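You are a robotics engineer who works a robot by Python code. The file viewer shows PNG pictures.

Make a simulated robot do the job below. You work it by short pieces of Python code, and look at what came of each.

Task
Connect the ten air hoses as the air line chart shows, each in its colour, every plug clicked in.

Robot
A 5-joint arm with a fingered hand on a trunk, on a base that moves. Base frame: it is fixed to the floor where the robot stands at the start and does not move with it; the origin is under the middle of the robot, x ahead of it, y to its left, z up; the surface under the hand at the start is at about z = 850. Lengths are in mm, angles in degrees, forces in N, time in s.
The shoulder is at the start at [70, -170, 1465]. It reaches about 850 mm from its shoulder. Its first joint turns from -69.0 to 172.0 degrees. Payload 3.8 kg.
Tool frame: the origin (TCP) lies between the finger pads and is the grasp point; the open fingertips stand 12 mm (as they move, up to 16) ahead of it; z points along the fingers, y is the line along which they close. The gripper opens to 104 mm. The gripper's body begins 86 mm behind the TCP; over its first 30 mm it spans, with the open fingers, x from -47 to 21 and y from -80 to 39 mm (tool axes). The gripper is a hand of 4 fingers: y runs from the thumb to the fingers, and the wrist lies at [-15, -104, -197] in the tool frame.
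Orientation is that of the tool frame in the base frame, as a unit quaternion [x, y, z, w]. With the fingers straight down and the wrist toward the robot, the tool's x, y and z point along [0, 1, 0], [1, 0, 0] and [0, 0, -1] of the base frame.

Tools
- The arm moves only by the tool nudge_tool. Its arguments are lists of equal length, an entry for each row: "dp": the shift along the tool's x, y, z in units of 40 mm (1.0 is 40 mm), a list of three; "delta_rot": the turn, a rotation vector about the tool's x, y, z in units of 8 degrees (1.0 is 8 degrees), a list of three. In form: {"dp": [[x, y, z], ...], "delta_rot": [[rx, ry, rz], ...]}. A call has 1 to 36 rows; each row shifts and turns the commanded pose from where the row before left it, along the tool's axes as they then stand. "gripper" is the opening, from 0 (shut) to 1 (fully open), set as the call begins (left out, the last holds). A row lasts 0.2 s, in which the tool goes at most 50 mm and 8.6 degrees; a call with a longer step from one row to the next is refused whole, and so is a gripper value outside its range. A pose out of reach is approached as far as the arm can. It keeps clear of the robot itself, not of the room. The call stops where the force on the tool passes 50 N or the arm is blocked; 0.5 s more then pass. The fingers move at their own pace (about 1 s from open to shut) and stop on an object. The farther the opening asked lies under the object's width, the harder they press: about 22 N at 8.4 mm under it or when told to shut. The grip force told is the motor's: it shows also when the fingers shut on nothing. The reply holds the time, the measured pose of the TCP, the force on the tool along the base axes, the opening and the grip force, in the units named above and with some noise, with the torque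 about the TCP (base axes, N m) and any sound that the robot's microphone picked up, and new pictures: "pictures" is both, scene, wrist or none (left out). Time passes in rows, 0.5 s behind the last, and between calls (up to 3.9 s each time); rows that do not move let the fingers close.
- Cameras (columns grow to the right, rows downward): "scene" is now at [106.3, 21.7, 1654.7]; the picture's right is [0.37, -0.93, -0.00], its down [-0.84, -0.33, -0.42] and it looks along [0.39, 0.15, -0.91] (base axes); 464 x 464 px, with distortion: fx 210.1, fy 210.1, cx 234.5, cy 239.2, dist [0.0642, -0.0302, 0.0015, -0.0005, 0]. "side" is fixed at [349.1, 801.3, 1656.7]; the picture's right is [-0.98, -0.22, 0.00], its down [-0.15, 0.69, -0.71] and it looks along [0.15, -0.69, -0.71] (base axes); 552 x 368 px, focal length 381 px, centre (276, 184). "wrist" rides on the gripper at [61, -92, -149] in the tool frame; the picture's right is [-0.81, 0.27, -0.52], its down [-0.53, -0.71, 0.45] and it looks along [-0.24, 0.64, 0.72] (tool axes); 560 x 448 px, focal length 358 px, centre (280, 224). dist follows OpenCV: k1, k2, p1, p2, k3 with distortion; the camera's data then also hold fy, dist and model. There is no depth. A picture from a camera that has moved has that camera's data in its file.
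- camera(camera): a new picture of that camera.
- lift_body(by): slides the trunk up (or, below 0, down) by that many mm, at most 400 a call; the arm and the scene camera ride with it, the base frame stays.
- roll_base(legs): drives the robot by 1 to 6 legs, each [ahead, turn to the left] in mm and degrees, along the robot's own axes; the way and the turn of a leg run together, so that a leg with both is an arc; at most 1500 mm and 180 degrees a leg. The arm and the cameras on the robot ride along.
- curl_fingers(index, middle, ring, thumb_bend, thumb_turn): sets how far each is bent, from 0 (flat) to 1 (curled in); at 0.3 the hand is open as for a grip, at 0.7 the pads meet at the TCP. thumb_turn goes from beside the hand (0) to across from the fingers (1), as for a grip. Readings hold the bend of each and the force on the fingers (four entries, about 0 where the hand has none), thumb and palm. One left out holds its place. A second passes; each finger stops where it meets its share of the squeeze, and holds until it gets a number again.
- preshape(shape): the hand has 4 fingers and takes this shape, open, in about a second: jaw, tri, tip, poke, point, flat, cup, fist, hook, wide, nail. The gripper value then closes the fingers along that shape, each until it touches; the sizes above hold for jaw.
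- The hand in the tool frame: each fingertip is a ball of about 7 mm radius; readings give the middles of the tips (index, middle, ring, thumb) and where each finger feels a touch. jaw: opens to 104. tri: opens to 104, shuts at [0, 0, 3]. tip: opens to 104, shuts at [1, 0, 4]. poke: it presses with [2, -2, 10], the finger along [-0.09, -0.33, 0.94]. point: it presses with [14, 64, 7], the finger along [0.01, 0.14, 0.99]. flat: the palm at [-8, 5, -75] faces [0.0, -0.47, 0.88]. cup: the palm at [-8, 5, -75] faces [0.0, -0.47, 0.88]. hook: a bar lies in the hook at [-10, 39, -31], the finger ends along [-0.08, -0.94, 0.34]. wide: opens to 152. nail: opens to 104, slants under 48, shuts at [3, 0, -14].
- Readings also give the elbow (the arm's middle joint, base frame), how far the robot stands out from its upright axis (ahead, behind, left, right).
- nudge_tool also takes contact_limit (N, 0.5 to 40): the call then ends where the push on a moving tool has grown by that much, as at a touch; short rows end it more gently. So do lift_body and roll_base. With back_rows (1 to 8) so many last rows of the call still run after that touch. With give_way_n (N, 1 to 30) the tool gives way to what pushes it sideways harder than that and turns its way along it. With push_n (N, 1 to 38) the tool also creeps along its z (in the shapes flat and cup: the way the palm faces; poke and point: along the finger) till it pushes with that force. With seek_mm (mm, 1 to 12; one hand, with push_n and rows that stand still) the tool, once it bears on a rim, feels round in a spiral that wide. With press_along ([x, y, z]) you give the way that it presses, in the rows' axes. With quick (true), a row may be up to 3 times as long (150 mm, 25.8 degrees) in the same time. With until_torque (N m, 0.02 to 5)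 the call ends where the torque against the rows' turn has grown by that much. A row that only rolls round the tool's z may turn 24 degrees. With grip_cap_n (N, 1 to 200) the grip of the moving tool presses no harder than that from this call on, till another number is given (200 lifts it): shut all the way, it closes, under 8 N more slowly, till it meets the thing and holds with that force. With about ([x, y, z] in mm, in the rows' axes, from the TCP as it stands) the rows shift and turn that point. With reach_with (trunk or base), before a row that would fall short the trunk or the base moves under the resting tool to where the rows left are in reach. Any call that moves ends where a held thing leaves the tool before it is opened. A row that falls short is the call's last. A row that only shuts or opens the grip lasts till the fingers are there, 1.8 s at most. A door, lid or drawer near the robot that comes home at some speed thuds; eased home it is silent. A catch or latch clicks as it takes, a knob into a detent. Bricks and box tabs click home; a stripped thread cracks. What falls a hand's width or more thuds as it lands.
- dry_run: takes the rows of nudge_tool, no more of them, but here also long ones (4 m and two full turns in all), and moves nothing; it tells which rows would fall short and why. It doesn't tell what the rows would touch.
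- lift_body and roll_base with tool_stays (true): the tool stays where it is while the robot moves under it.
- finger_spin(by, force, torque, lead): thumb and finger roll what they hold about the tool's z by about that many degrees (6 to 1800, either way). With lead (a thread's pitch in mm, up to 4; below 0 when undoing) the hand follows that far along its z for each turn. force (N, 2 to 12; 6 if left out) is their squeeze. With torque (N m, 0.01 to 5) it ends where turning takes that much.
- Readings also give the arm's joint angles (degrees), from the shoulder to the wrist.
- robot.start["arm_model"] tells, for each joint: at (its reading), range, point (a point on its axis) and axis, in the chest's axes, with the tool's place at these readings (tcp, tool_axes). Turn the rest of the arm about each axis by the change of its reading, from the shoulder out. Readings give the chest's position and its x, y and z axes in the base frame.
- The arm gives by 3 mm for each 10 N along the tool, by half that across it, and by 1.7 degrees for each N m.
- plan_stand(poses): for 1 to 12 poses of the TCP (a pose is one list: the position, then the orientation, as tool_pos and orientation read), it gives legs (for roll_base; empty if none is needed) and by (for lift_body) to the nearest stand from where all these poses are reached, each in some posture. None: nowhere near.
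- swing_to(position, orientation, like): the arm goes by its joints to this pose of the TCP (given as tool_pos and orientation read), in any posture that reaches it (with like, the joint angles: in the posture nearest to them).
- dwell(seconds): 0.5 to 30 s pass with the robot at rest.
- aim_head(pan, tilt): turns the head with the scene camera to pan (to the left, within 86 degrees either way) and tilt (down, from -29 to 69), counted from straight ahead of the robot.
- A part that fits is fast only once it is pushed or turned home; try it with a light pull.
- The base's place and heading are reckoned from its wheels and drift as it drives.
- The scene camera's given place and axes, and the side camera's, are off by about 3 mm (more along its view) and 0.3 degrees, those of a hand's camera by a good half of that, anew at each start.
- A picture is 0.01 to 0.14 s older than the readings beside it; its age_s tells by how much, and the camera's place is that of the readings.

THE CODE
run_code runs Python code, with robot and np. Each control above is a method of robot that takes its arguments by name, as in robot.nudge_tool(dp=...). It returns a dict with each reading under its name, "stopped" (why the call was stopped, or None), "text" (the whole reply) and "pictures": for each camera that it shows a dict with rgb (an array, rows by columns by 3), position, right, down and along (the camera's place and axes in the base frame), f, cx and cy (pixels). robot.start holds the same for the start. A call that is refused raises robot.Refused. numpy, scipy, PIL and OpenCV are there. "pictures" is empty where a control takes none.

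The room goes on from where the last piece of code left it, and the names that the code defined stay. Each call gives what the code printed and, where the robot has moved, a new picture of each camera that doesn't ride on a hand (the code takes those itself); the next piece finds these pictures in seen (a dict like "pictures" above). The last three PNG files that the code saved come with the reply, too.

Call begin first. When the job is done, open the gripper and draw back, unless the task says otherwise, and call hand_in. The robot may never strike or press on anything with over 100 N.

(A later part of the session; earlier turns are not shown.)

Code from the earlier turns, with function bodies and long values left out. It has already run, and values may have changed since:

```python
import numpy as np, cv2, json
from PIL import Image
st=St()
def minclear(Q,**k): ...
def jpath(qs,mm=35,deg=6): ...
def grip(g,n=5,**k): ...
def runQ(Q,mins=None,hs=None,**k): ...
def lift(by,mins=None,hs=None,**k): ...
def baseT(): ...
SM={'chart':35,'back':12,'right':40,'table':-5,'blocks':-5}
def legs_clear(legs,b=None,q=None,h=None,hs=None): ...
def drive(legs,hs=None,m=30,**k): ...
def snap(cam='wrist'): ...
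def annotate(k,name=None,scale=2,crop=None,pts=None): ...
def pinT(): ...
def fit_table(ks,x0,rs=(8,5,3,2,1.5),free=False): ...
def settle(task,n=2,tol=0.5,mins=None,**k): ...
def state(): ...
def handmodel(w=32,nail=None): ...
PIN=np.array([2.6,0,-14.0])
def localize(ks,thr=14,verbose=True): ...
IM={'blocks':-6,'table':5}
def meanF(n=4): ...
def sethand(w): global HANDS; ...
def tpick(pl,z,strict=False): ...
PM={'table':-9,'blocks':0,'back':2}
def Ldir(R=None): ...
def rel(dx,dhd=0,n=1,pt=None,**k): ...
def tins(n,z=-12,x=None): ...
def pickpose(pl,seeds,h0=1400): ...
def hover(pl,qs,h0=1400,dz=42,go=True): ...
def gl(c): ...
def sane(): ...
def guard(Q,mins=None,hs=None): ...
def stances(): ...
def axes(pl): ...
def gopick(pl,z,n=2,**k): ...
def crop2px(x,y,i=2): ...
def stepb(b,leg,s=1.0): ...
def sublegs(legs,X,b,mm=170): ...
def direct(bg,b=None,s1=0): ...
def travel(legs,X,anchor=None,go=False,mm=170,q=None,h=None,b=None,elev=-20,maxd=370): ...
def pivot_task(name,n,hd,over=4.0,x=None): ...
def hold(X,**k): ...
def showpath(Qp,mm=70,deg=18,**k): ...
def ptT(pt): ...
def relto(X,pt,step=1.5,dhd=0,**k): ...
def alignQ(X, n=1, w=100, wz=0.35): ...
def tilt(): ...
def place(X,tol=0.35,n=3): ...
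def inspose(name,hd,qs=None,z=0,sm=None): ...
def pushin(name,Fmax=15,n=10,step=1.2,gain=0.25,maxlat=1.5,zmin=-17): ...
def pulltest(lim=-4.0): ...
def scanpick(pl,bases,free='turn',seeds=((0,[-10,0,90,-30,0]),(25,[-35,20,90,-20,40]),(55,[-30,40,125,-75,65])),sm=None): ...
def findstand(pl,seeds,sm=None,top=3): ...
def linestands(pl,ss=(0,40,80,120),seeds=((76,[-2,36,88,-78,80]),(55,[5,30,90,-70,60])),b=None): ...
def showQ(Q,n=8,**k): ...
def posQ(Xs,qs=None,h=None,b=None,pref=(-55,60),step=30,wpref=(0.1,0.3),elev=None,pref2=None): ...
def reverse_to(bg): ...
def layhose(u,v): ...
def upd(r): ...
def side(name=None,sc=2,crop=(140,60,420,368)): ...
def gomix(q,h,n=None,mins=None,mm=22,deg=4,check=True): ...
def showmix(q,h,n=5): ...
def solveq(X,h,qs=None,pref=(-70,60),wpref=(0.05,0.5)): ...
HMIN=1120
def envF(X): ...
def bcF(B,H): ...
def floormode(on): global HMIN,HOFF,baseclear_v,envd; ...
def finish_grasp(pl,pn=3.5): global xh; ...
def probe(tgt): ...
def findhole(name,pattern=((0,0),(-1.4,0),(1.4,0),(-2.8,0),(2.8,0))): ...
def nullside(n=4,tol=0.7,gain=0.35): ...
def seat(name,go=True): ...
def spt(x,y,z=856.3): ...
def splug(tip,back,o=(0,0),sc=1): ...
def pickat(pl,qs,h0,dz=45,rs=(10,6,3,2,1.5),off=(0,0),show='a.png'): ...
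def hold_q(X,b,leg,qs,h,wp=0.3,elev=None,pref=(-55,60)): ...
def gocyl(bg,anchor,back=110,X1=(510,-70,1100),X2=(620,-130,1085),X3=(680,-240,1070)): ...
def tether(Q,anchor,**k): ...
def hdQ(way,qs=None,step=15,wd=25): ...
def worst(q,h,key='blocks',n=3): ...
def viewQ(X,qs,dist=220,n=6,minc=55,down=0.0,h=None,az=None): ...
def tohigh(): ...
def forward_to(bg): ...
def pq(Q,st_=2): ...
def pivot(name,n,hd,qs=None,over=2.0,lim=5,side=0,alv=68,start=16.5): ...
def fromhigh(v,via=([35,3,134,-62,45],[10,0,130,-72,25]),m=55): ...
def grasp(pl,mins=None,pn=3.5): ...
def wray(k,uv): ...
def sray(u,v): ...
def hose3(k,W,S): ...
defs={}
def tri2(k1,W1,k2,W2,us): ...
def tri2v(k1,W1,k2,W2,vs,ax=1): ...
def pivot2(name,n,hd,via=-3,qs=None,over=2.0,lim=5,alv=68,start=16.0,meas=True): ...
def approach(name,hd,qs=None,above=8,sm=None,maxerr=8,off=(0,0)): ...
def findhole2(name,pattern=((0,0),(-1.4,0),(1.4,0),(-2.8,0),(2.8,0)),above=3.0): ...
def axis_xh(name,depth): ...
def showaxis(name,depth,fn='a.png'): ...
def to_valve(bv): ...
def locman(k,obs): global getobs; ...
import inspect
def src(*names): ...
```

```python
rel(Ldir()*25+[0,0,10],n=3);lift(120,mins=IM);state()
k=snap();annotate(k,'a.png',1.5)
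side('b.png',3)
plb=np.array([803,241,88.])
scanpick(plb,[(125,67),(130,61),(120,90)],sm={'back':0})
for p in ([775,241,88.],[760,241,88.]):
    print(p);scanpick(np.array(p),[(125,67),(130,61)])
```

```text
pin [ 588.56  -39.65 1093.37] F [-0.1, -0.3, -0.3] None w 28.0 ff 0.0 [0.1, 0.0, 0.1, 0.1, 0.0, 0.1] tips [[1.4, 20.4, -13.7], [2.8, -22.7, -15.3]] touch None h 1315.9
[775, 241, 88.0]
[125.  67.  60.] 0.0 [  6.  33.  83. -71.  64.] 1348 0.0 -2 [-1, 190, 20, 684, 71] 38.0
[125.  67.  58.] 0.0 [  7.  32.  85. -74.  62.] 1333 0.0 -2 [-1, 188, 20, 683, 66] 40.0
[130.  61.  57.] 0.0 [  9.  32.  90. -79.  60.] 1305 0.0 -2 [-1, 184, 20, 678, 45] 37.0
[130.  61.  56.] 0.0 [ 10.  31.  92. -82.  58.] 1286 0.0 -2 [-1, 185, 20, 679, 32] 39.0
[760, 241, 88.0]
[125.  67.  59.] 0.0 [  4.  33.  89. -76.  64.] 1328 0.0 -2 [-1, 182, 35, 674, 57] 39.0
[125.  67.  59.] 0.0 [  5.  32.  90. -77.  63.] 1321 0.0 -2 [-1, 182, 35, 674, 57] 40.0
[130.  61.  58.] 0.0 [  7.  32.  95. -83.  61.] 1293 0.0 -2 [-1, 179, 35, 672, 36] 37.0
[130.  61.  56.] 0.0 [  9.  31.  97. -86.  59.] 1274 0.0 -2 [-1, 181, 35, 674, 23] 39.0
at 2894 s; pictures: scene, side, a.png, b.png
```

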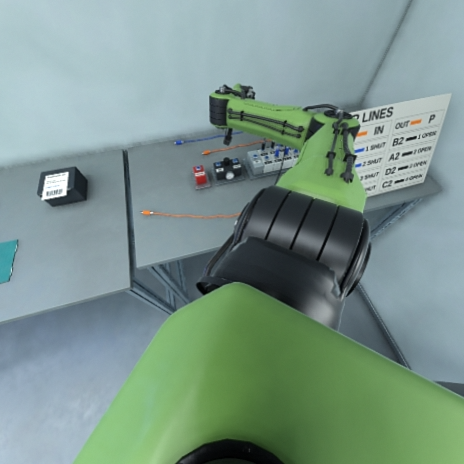

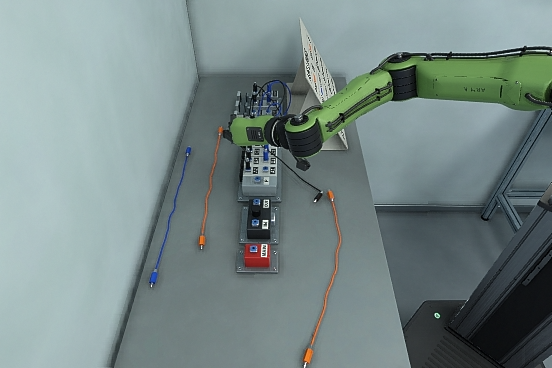

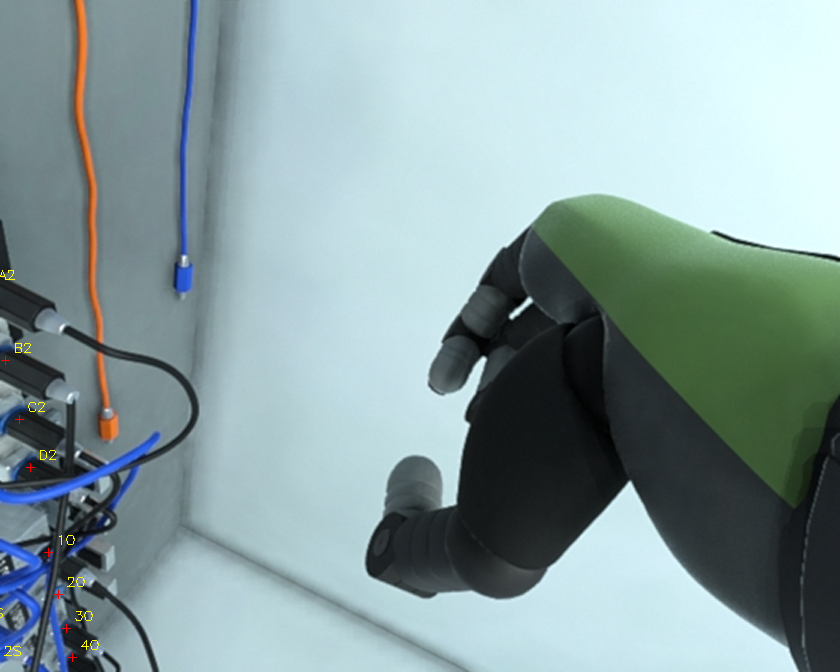

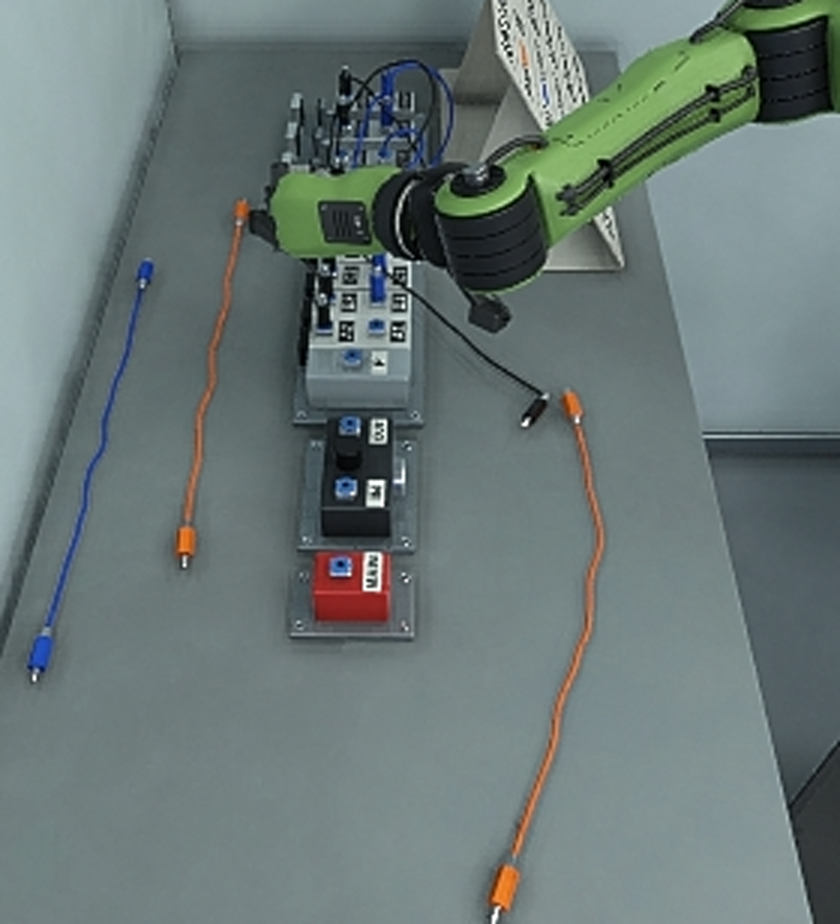

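```python
src('sethand','spheres','task_pick','pickpt','pickpose','pickerr','axes','envd','grip','quiet','cart','settle')
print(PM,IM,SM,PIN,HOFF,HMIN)
```

```text
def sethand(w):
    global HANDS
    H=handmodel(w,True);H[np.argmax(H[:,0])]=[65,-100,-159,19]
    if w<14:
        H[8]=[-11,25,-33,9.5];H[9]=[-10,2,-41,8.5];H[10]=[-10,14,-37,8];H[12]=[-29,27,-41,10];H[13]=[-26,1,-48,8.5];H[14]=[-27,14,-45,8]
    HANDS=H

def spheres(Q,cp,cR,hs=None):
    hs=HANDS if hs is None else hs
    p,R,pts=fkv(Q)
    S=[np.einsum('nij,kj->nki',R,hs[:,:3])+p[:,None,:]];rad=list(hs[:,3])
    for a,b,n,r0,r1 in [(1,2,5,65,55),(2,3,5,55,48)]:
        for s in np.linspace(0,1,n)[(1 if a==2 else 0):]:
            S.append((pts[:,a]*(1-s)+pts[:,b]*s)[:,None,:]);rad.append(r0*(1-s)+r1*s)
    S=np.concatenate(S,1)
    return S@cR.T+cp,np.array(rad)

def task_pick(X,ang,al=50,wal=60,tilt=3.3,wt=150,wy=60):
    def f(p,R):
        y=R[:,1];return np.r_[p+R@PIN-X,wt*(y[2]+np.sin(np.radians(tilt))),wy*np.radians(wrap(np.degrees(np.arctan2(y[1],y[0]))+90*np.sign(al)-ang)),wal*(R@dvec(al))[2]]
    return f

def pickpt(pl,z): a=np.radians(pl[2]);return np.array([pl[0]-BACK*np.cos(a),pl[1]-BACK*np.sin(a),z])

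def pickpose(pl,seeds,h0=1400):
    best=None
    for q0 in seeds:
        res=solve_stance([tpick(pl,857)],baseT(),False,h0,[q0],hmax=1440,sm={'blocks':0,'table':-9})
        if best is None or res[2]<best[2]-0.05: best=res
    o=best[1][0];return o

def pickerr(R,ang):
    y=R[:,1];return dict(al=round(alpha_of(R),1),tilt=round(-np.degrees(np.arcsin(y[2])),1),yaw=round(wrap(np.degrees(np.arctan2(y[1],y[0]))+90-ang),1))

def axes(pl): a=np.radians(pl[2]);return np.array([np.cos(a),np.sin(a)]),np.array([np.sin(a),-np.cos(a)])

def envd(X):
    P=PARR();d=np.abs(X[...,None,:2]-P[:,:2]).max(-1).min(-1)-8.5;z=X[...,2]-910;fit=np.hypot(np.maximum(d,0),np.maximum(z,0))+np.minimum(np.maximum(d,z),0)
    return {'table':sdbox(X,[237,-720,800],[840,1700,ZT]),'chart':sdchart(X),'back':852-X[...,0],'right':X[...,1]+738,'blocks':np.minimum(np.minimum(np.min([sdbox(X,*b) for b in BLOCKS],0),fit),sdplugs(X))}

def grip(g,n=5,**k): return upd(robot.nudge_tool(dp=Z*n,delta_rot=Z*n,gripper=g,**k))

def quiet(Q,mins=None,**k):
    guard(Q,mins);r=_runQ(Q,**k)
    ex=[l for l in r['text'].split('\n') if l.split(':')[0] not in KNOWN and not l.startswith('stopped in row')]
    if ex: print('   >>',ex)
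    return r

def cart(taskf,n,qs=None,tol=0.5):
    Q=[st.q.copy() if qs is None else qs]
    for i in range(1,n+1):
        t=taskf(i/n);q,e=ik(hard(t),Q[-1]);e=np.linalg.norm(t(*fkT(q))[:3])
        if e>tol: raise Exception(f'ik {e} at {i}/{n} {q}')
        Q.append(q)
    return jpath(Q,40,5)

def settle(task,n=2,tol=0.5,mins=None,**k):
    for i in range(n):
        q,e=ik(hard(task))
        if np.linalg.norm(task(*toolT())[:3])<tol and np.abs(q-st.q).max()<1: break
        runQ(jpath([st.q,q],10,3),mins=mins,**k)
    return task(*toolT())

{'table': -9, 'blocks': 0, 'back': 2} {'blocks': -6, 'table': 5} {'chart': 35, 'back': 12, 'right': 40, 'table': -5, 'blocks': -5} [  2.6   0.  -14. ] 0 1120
at 2894 s; pictures: none, as the robot has not moved
```

```python
src('handmodel')
for w in (22,50,70,90,100):
    H=handmodel(w,True);print(w,[tuple(h.round()) for h in H[np.argsort(-(H[:,1]+H[:,3]))[:5]]])
H=handmodel(22,True);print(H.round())
```

```text
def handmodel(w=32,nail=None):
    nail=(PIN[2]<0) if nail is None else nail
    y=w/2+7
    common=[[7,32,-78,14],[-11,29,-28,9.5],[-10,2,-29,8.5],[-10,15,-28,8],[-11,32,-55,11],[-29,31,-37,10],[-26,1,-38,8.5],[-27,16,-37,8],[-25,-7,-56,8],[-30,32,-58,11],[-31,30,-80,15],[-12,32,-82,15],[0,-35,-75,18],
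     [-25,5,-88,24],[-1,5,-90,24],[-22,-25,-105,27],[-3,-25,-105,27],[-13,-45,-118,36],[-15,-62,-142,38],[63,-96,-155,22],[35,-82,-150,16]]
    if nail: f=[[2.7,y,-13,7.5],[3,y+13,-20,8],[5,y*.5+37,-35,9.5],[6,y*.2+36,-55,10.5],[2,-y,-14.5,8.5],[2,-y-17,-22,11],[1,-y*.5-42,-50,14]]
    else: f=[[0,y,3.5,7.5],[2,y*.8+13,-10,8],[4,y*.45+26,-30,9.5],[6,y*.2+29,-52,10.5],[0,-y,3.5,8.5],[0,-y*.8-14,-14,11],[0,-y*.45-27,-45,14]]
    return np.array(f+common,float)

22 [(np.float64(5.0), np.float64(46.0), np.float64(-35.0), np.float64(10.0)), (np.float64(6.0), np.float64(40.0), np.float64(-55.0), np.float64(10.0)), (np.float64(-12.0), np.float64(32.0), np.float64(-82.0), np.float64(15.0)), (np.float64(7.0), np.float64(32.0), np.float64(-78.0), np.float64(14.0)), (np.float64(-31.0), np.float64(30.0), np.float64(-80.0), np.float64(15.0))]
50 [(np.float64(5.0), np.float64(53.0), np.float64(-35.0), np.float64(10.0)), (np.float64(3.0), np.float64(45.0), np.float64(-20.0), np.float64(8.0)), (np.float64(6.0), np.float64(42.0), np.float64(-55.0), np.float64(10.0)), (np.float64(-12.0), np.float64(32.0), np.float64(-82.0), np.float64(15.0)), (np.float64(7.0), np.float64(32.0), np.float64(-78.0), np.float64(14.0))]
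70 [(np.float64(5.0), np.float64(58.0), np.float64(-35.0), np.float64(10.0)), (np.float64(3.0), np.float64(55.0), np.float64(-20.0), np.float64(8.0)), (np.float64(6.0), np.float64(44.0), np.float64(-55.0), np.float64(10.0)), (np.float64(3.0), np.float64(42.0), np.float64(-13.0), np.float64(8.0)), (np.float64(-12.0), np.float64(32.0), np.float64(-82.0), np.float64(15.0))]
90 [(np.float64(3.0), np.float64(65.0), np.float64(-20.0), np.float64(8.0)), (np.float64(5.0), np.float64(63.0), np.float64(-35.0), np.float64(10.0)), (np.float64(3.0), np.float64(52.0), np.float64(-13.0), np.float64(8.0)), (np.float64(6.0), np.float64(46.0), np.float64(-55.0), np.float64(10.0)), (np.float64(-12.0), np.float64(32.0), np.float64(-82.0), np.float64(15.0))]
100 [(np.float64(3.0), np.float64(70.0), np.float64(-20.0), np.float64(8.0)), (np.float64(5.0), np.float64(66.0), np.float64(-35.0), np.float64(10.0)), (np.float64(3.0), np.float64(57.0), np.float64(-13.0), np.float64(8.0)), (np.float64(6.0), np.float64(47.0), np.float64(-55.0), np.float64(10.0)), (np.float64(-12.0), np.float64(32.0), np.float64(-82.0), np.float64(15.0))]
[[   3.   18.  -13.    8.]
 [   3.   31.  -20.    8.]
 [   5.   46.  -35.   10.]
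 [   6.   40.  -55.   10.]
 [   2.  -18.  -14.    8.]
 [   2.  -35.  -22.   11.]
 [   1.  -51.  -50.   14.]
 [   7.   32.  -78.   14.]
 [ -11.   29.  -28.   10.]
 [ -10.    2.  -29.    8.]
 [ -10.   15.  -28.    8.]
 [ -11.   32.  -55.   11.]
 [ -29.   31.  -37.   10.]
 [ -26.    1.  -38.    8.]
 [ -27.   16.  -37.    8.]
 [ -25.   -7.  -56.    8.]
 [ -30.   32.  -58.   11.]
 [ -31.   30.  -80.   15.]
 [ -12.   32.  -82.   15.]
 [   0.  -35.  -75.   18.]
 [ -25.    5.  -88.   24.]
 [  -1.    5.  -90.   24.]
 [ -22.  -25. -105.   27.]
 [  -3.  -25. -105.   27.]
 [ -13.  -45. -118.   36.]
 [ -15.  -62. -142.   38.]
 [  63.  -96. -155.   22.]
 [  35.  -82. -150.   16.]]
at 2894 s; pictures: none, as the robot has not moved
```

```python
lift(1485-st.cp[2]);tohigh();state()
bg=[125,67,59];lg=forward_to(bg);print(lg,legs_clear(lg))
```

```text
pin [ 345.65  525.02 1679.16] F [-0.2, -0.9, 0.1] None w 28.0 ff 0.0 [0.0, 0.0, 0.0, 0.0, 0.0, 0.1] tips [[1.4, 20.4, -13.7], [2.8, -22.7, -15.3]] touch None h 1482.9
[[0.0, -70.30383206261797], [339.32766603874086, 0.0], [0.0, 83.28741481264706]] {'table': 393.60309372416964, 'chart': 118.50827117170144, 'back': 79.9711313527805, 'right': 344.6925465544073, 'blocks': 300.08776791280536, 'base': 39.17766416475962}
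at 2903 s; pictures: scene, side
```

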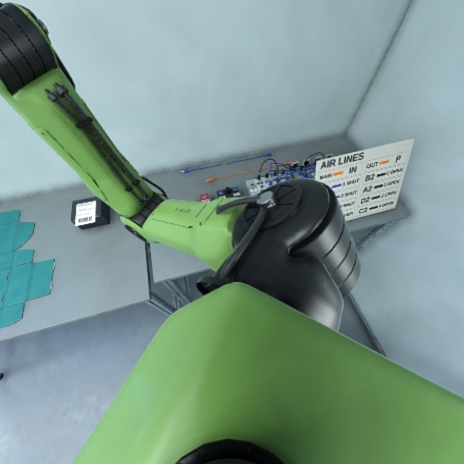

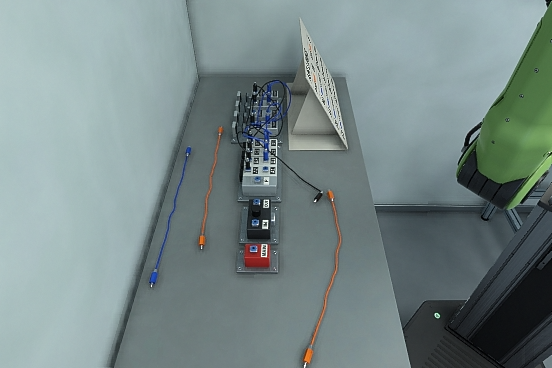

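```python
drive(lg)
v=viewQ([620,150,890],[5,30,95,-75,55],dist=260,h=1483);print(v)
for via in (([35,3,134,-62,45],[10,0,130,-72,25]),([35,20,120,-62,55],),()):
    print(minclear(jpath([st.q,*via,v],35,6)))
```

```text
t 2912.1 stop None | T [ 567.19  511.44 1679.06] q [ 52.2   4.9 122.2 -55.2  60.1] h 1482.9 F [-0.7, 0.0, -0.2] w 28.0 ff 0.0 
   base [117.52  73.39  59.22]
view [-21.  38. 117. -92.  45.] cam [ 515.  192. 1124.] pin [ 620.  111. 1011.] 0.3 [149, 92, 176, 559, 82]
[-20.86  37.64 116.7  -92.01  44.78]
{'table': 148, 'chart': 91, 'back': 176, 'right': 559, 'blocks': 81}
{'table': 148, 'chart': 91, 'back': 123, 'right': 559, 'blocks': 81}
{'table': 148, 'chart': 91, 'back': 146, 'right': 559, 'blocks': 81}
at 2912 s; pictures: scene, side
```

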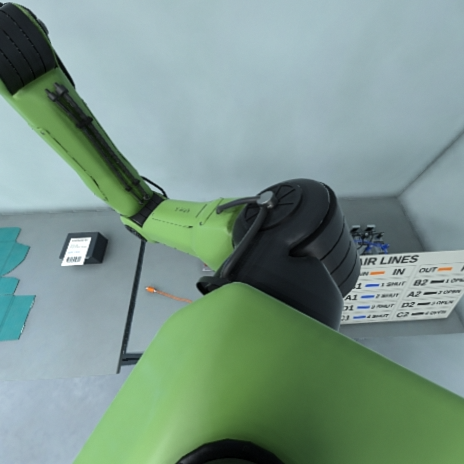

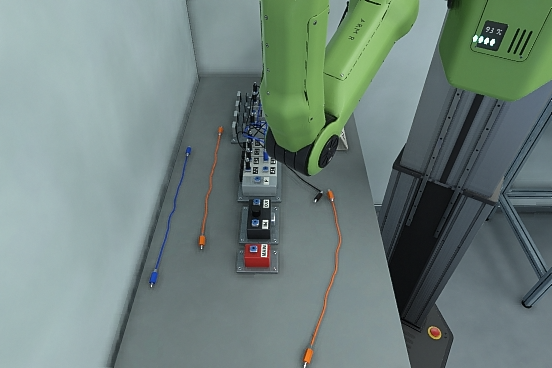

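```python
v=viewQ([570,130,900],[-10,30,110,-85,45],dist=300,minc=85)
fromhigh(v);meanF(3);k=snap();annotate(k,'a.png',1.5);state()
```

```text
view [-16.  25. 128. -94. -40.] cam [ 442.  146. 1168.] pin [ 569.  174. 1053.] 3.6 [179, 114, 260, 602, 119]
{'table': 179, 'chart': 114, 'back': 232, 'right': 602, 'blocks': 119}
  pin [ 569.41  173.73 1051.91] F [0.0, -0.1, 0.8] [0.13, -0.52, 0.13] w 28.0 ff 0.0 [0.1, 0.0, 0.0, 0.1, 0.0, 0.1] tips [[1.4, 20.4, -13.7], [2.8, -22.7, -15.3]] touch None h 1482.9
at 2920 s; pictures: scene, side, a.png
```

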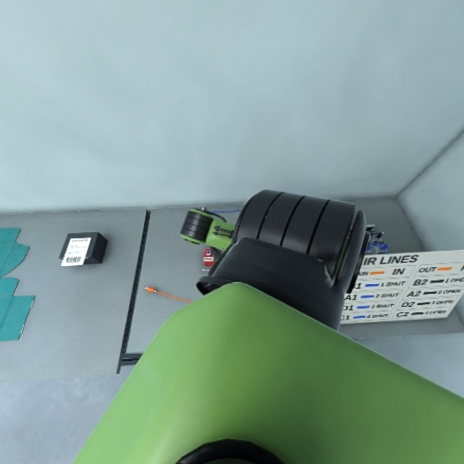

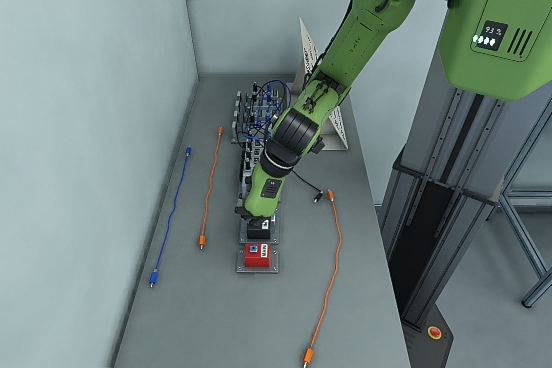

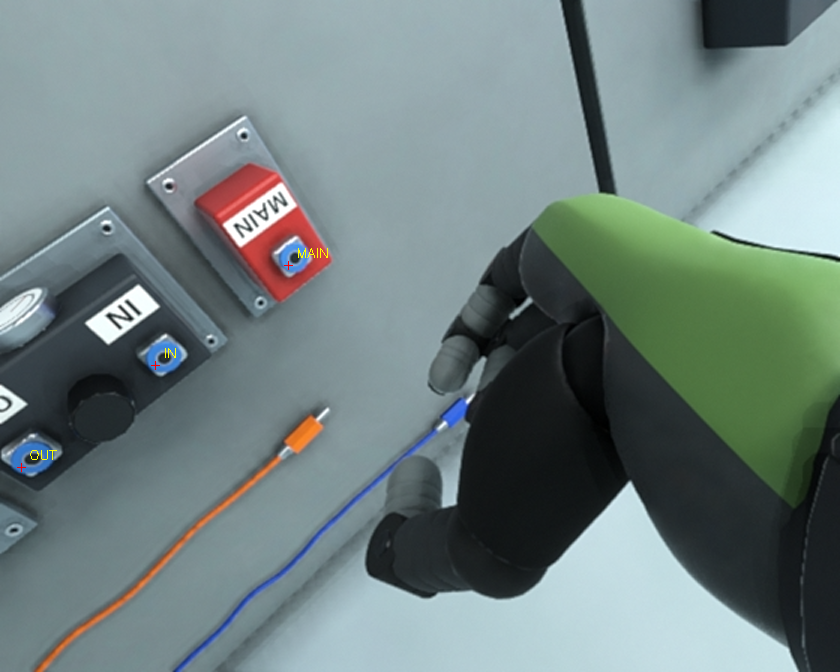

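```python
localize([k]);print(baseT())
x,info,im=fit_table([k],plb,rs=(10,6,3,2,1.5));print(x,info['inl'])
q,h=hover(np.array([770,241,88.]),[6,33,83,-71,64],1340,go=False)
showmix(q,h+70)
```

```text
localize n 3 shift [-0.06 -5.25 -0.39  0.91] rms 0.12 dz 0.17
[117.21  71.16  58.73]
[799.21 237.8   88.26 856.29   0.    -0.06] 0.59
final [  6.48  32.4   82.86 -71.21  62.25] 1344 {'al': 90.0, 'tilt': 0.0, 'yaw': 0.0} {'table': -2, 'chart': 192, 'back': 25, 'right': 686, 'blocks': 66} err 0.0
[-16.  25. 128. -94. -40.] 1483 [ 570.  168. 1053.] 12 [179, 110, 259, 597, 119]
[-12.  26. 119. -89. -20.] 1469 [ 602.  185. 1018.] 9 [150, 118, 212, 614, 96]
[ -7.  28. 110. -85.   1.] 1456 [638. 201. 988.] 6 [123, 131, 167, 631, 92]
[ -3.  29. 101. -80.  21.] 1442 [678. 215. 962.] 3 [100, 147, 121, 648, 88]
[  2.  31.  92. -76.  42.] 1428 [721. 227. 942.] 1 [82, 164, 77, 664, 90]
[  6.  32.  83. -71.  62.] 1414 [768. 233. 927.] -2 [68, 181, 28, 679, 103]
at 2920 s; pictures: none, as the robot has not moved
```

```python
q,h=hover(np.array([755,239,88.]),[6,33,83,-71,64],1340,go=False)
gomix(q,h+65,mins={'table':30,'blocks':30,'chart':30});meanF(3)
k=snap();localize([k]);x,info,im=fit_table([k],np.array([800,239,88.]),rs=(10,6,3,2,1.5));print(x,info['inl'])
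grip(0.8,6);state();print(st.r['finger tips'] if 'finger tips' in st.r else st.r.keys())
k2=snap();annotate(k2,'a.png',1.5);Image.fromarray(im).save('b.png')
```

```text
final [  4.18  32.67  87.95 -74.35  63.52] 1336 {'al': 90.0, 'tilt': 0.0, 'yaw': 0.0} {'table': -1, 'chart': 184, 'back': 40, 'right': 676, 'blocks': 53} err 0.0
localize: too few 0
[801.17 240.54  90.6  856.26   0.01  -0.49] 0.71
  pin [753.06 231.03 922.52] F [0.9, 0.1, -1.0] [0.11, 0.09, -0.01] w 85.0 ff 0.0 [0.1, 0.1, 0.0, 0.0, 0.0, 0.0] tips [[-0.2, 49.5, 4.2], [-0.7, -50.0, 3.2]] touch None h 1398.9
dict_keys(['stopped', 'text', 'time_s', 'tool_pos', 'orientation', 'force', 'mean force', 'ft_torque', 'width', 'finger_force', 'shape', 'bend', 'finger forces', 'fingertips', 'joint angles', 'elbow', "joints allow a turn about the tool's z of", 'trunk travel left (down, up)', 'robot x, y, heading', 'stands out', 'chest position', 'chest axes', 'head pan, tilt', 'pictures'])
at 2932 s; pictures: scene, side, a.png, b.png
```

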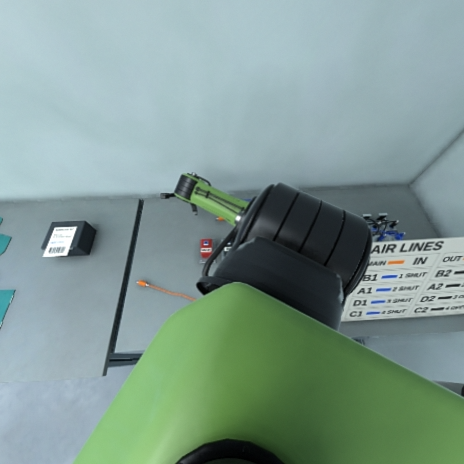

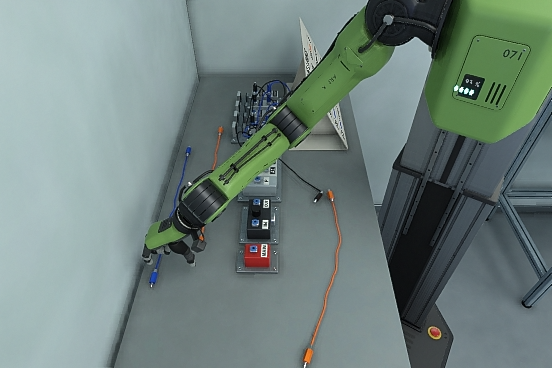

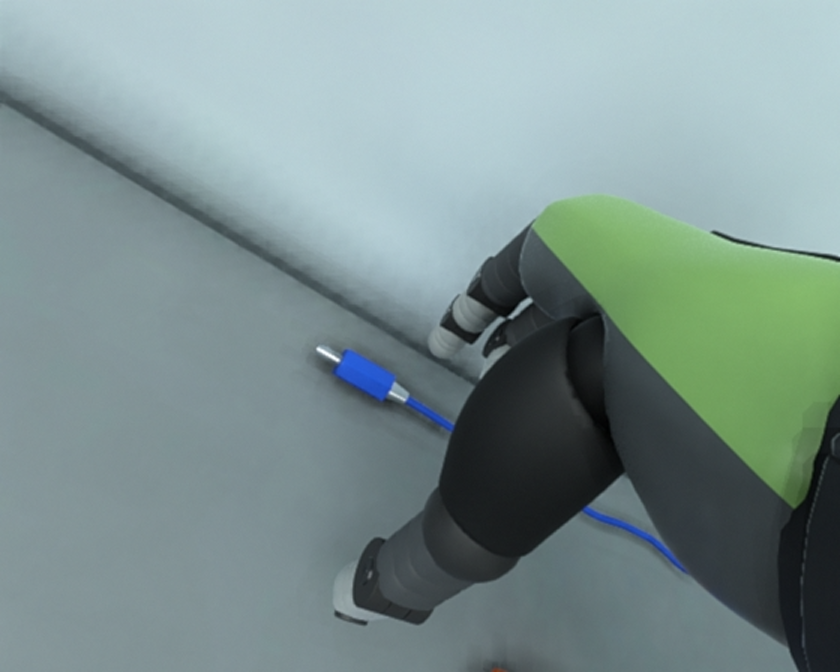

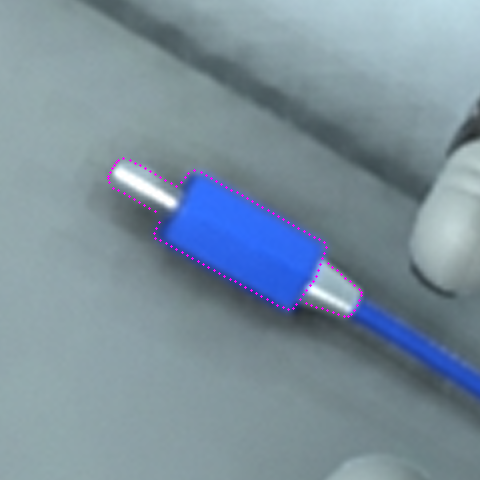

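```python
print(st.r['fingertips'])
pl=x[:3].copy();IT=np.array([-0.2,49.5,4.2]);TT=np.array([-0.7,-50,3.2])
gopick(pl+[-31.5,2,0],pinT()[2],3);print(ptT(IT),ptT(TT),meanF(3))
lift(872-ptT(IT)[2],mins=PM,contact_limit=3);settle(tpick(pl+[-31.5,2,0],pinT()[2]),mins=PM);print(ptT(IT),ptT(TT),meanF(3))
k2=snap();annotate(k2,'a.png',1.5)
```

```text
[[-0.2, 49.5, 4.2], [-8.7, -4.0, -47.3], [-25.5, -6.7, -55.9], [-0.7, -50.0, 3.2]]
[818.38 239.31 903.91] [718.87 239.27 904.55] [-0.02  0.25  0.08]
[819.46 239.41 872.33] [719.96 239.16 873.34] [-0.3  -0.11 -0.07]
at 2938 s; pictures: scene, side, a.png
```

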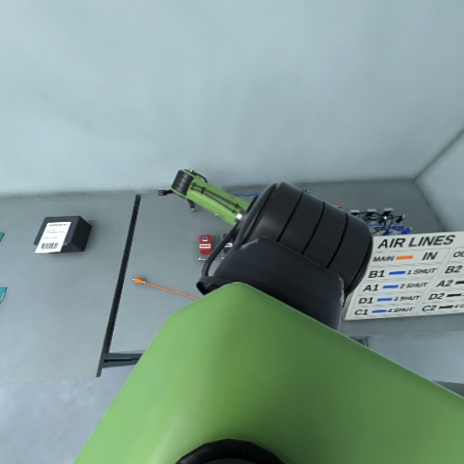

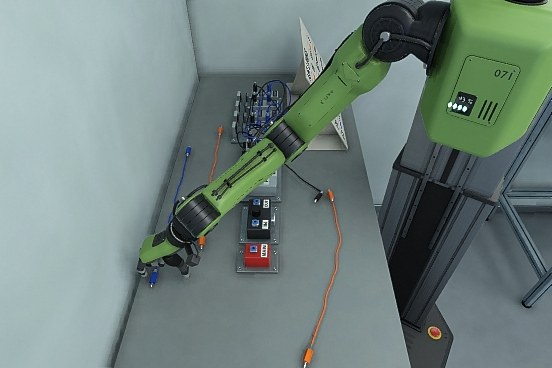

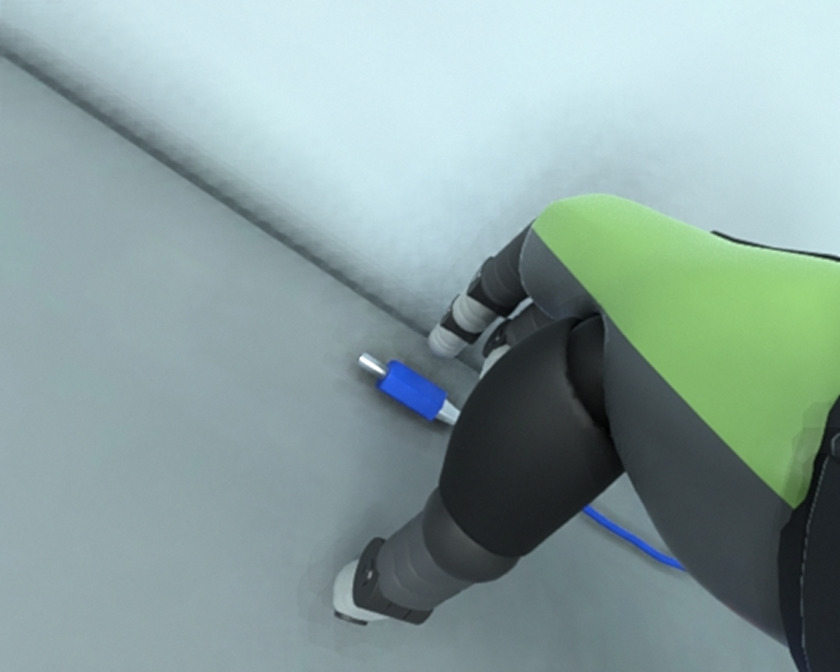

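```python
gopick(pl+[-31.5,0,0],pinT()[2]-12.5,8,contact_limit=2.5);print(st.r['stopped'],ptT(IT),ptT(TT),meanF(3),st.r['finger forces'])
if st.r['stopped'] is None:
    z=pinT()[2];gopick(pl+[-31.5-42,0,0],z,16,contact_limit=3);print(st.r['stopped'],ptT(IT),meanF(3))
k2=snap();annotate(k2,'a.png',1.5)
```

```text
None [819.71 236.42 861.22] [720.21 236.03 862.25] [-0.16  0.22  0.23] [0.1, 0.0, 0.0, 0.0, 0.0, 0.0]
None [777.87 238.33 859.47] [ 0.14  0.27 -0.22]
at 2945 s; pictures: scene, side, a.png
```

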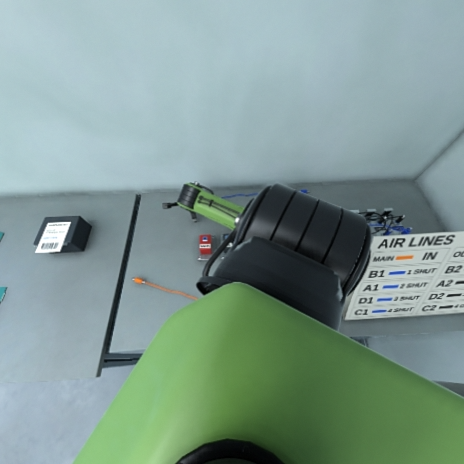

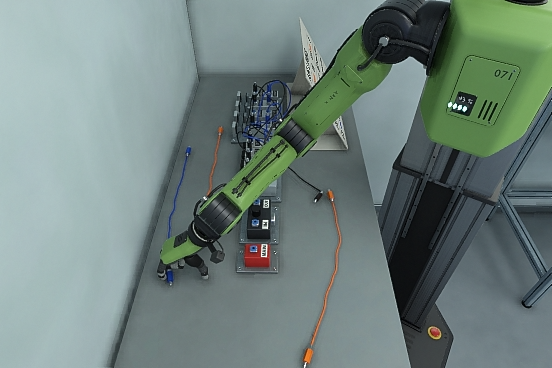

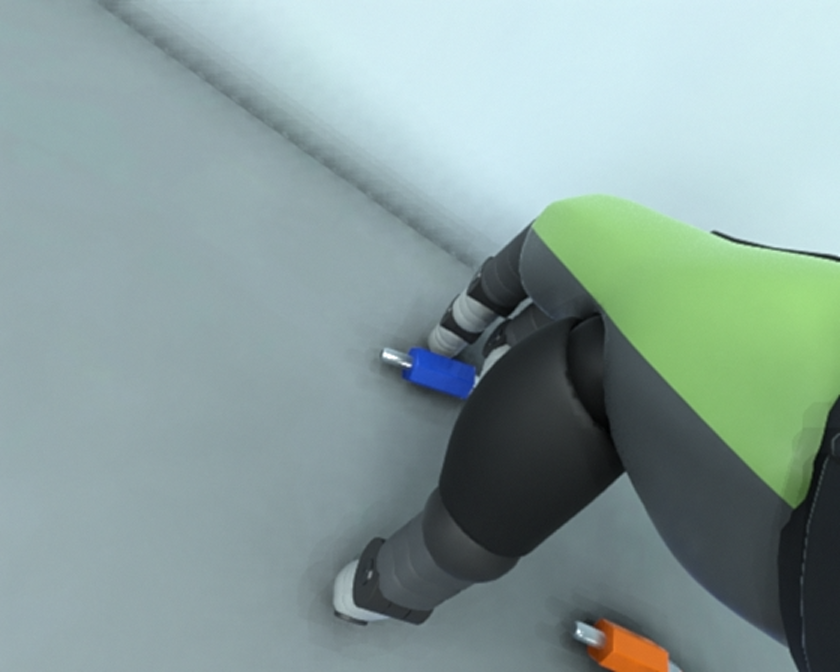

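```python
rel([3,0,1],n=1);lift(40,mins=PM);rel([25,-5,0],n=3);grip(0.215,6);sethand(22);meanF(3)
k=snap();best=None
for a in (62,70,78,86):
    x,info,im=fit_table([k],np.array([765,238,a]),rs=(12,8,5,3,2,1.5));print(x.round(1),info['inl'])
    if best is None or info['inl']>best[1]: best=(x,info['inl'],im)
Image.fromarray(best[2]).save('b.png');annotate(k,'a.png',1.5);state()
```

```text
[763.6 236.5 106.4 856.3  -0.    0.6] 0.75
[763.6 236.5 106.4 856.3  -0.    0.6] 0.74
[764.3 234.  106.1 856.3   0.    0.6] 0.79
[763.6 236.5 106.4 856.3  -0.    0.6] 0.75
  pin [756.16 234.89 918.7 ] F [-0.4, -0.3, 0.6] [0.16, 0.13, -0.05] w 22.5 ff 0.1 [0.0, 0.0, 0.0, 0.0, 0.1, 0.0] tips [[2.0, 18.8, -12.2], [2.2, -18.8, -15.0]] touch None h 1404.1
at 2952 s; pictures: scene, side, b.png, a.png
```

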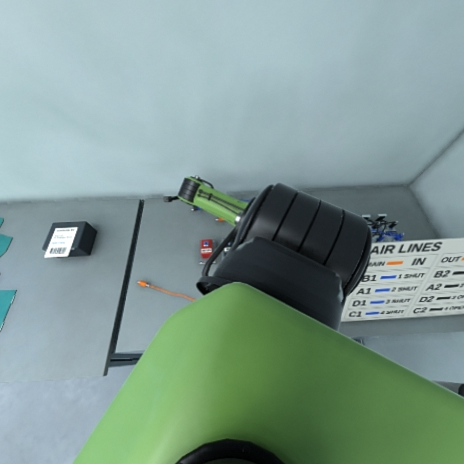

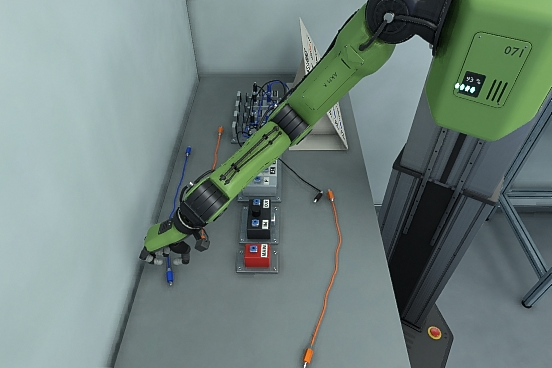

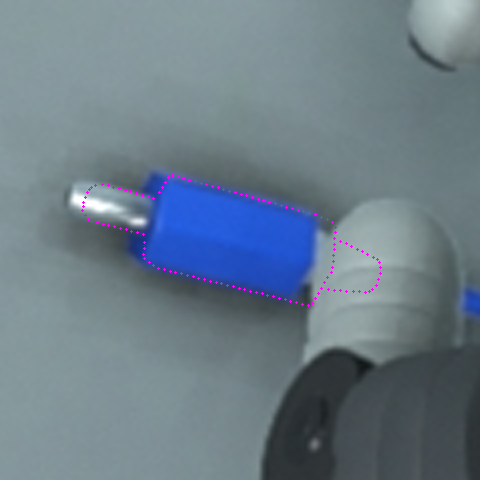

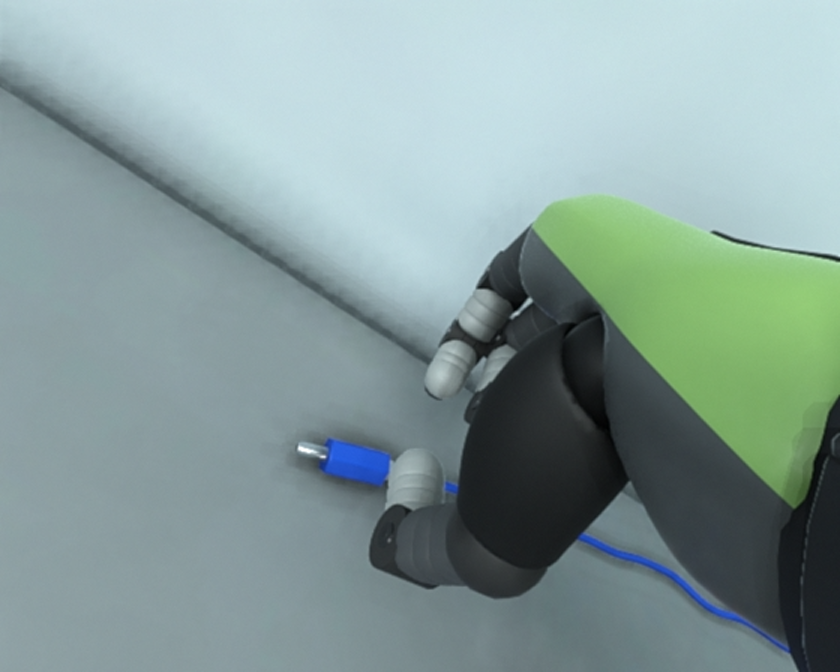

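```python
pl=np.array([763.6,236.5,106.4]);b=baseT();print(b)
o=pickpose(pl,[st.q],1340);print(o)
scanpick(pl,[b[:2]],seeds=((59,st.q),(70,[5,35,85,-70,65])))
findstand(pl,[(b,st.q),([130,61,70],[5,35,85,-70,65])])
```

```text
[117.21  71.16  58.73]
{'q': array([  6.91,  27.84,  63.46, -45.21,  46.56]), 'h': np.float64(1439.9999999999998), 'err': np.float64(2.944211411164751), 'hd': np.float64(11.60009637819117), 'cl': {'table': -2, 'chart': 202, 'back': 35, 'right': 701, 'blocks': 63}}
[117.  71.  49.] 0.0 [ 15.  20.  63. -46.  33.] 1421 0.0 16 [-1, 202, 35, 687, 64] 40.0
[117.  71.  48.] 0.0 [ 15.  19.  66. -49.  32.] 1408 0.0 16 [-1, 199, 35, 683, 64] 40.0
   [134.  58.  53.] 0.0 [  9.  23.  69. -49.  39.] 1418 0.0 16 [-1, 183, 35, 684, 64] 41.0
   [135.  12.  56.] 0.0 [ 12.  24.  78. -61.  40.] 1361 0.0 16 [-2, 154, 35, 649, 64] 35.0
at 2952 s; pictures: none, as the robot has not moved
```

```python
lift(1483-st.cp[2]);print(legs_clear([[0,-6.5]]));drive([[0.,-6.5]])
q,h=hover(pl,[12,23,66,-48,38],1420,go=False);showmix(q,h+48)
```

```text
{'table': 138.36485600387505, 'chart': 144.8845548339647, 'back': 22.562626671249745, 'right': 630.6521551330052, 'blocks': 154.21734595788527, 'base': 40.28863752128768}
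Traceback (most recent call last):
  File "code394", line 1, in <module>
    lift(1483-st.cp[2]);print(legs_clear([[0,-6.5]]));drive([[0.,-6.5]])
                                                      ~~~~~^^^^^^^^^^^^^
  File "code25", line 46, in drive
    if min(v for kk,v in cl.items() if kk!='base')<m or cl['base']<15: raise Exception(f'drive guard {cl}')
                                                                       ^^^^^^^^^^^^^^^^^^^^^^^^^^^^^^^^^^^^
Exception: drive guard {'table': 138.36485600387505, 'chart': 144.8845548339647, 'back': 22.562626671249745, 'right': 630.6521551330052, 'blocks': 154.21734595788527, 'base': 40.28863752128768}
at 2953 s; pictures: scene, side
```

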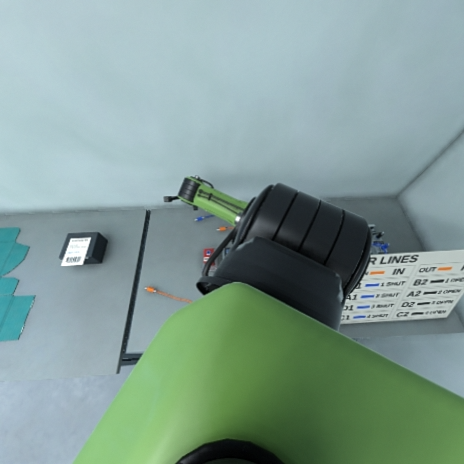

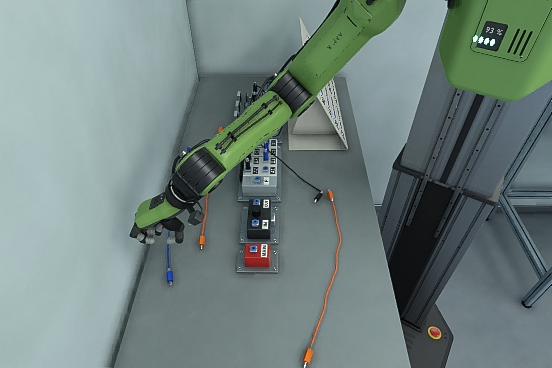

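```python
Q=posQ([(680,260,1010)],pref=(-65,45));runQ(jpath(list(Q),25,5));drive([[0.,-6.5]])
v=viewQ([575,170,900],st.q,dist=260,minc=85);P_=jpath([st.q,v],30,6);print(minclear(P_))
runQ(P_);meanF(3);k=snap();localize([k]);annotate(k,'a.png',1.5);print(baseT())
q,h=hover(pl,[12,23,66,-48,38],1420,go=False);showmix(q,h+48)
```

```text
t 2956.1 stop None | T [700.14 193.35 996.47] q [ -4.8  29.4 102.2 -67.8  45.1] h 1481.9 F [-0.7, 0.4, -0.1] w 22.5 ff 0.1 
   base [122.17  65.66  52.23]
view [-15.  28. 120. -92.  29.] cam [ 489.  185. 1145.] pin [ 589.  123. 1018.] 0.3 [155, 85, 201, 566, 88]
{'table': 149, 'chart': 85, 'back': 103, 'right': 566, 'blocks': 88}
localize n 3 shift [-0.71 -1.98  0.05 -0.51] rms 0.09 dz -0.35
[121.48  63.23  52.28]
final [ 12.75  21.67  61.84 -44.43  36.8 ] 1434 {'al': 90.0, 'tilt': 0.0, 'yaw': 0.1} {'table': -2, 'chart': 199, 'back': 35, 'right': 689, 'blocks': 64} err 0.0
[-16.  28. 120. -92.  29.] 1483 [ 589.  118. 1019.] -7 [157, 80, 202, 559, 89]
[-10.  27. 109. -82.  31.] 1483 [631. 144. 990.] -1 [129, 98, 161, 586, 79]
[ -4.  26.  97. -73.  32.] 1483 [670. 169. 964.] 3 [104, 120, 124, 614, 82]
[  1.  24.  85. -63.  34.] 1482 [704. 192. 941.] 8 [81, 146, 92, 643, 86]
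[  7.  23.  74. -54.  35.] 1482 [733. 214. 921.] 12 [62, 174, 64, 671, 79]
[ 13.  22.  62. -44.  37.] 1482 [756. 236. 905.] 17 [46, 204, 42, 688, 84]
at 2959 s; pictures: scene, side, a.png
```

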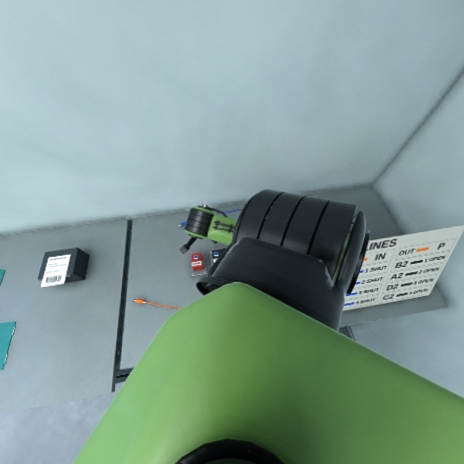

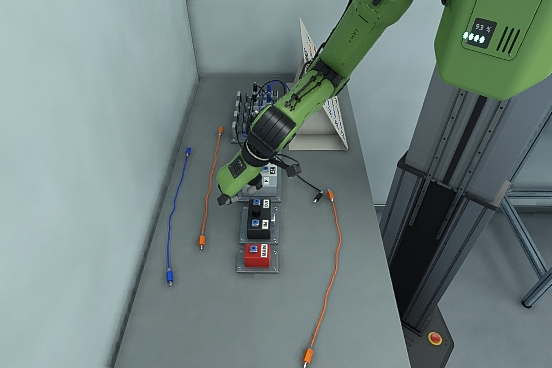

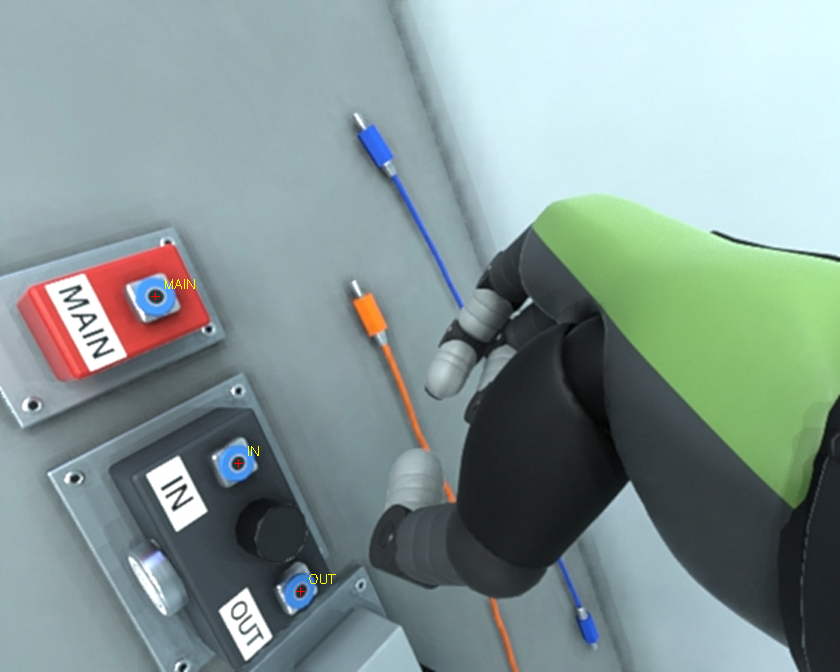

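```python
gomix(q,h+46,mins={'table':25,'blocks':30,'chart':30});meanF(3)
k=snap();x,info,im=fit_table([k],pl,rs=(10,6,3,2,1.5));print(x,info['inl']);Image.fromarray(im).save('a.png')
```

```text
[762.77 234.1  106.35 856.29  -0.02  -0.19] 0.83
at 2963 s; pictures: scene, side, a.png
```

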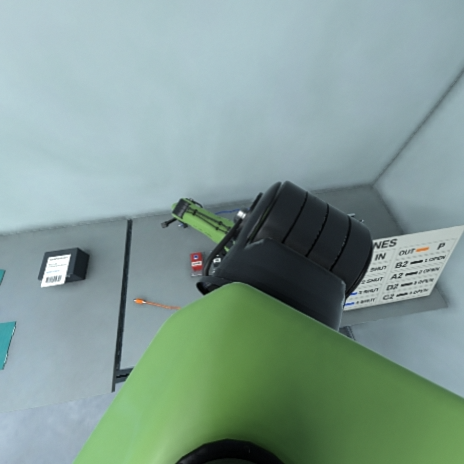

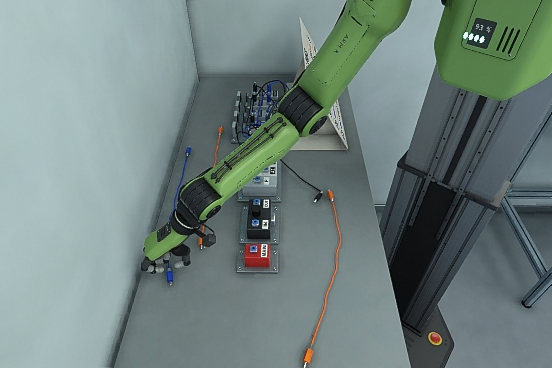

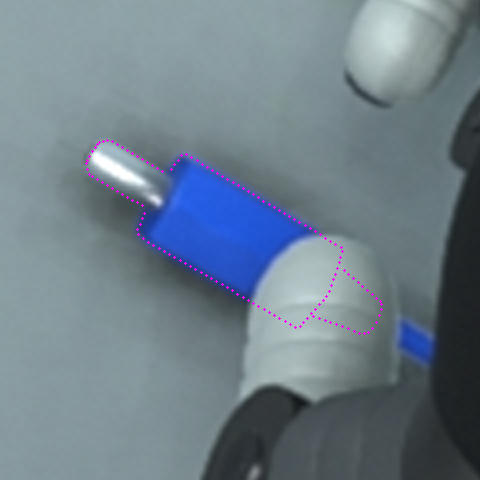

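```python
im=grasp(x[:3]);Image.fromarray(im).save('a.png');print(st.r['touch'])
```

```text
err [ 0.29  0.54 -0.66] {'al': 89.8, 'tilt': -0.3, 'yaw': -0.1}
  pin [763.63 234.19 858.51] F [-0.2, 0.4, 1.7] None w 22.7 ff 0.1 [1.2, 0.1, 0.0, 0.0, 0.0, 0.1] tips [[2.9, 17.8, -13.5], [1.4, -19.9, -15.3]] touch [[5.8, 14.2, -7.0], None, None, None] h 1453.4
  pin [763.96 234.26 858.61] F [0.1, -0.9, 3.7] [-0.08, -0.84, 3.86] w 10.4 ff 5.1 [6.4, 0.1, 0.0, 0.0, 5.9, 0.0] tips [[3.6, 11.3, -13.9], [2.5, -13.5, -15.1]] touch [[3.7, 7.7, -13.1], None, None, [2.9, -9.4, -12.9]] h 1453.4
  pin [761.93 232.9  869.77] F [0.2, -0.1, 0.3] [0.02, -0.05, -0.18] w 8.1 ff 10.4 [8.5, 0.1, 0.1, 0.0, 7.9, 0.0] tips [[3.0, 9.9, -13.8], [2.3, -14.3, -14.9]] touch [[3.2, 6.4, -14.0], None, None, [2.5, -8.7, -12.9]] h 1463.9
[  3.81  -1.24 -11.07  -4.23  92.88  52.24] 0.91
[[2.7, 5.7, -14.0], None, None, [2.0, -8.8, -13.1]]
at 2975 s; pictures: scene, side, a.png
```

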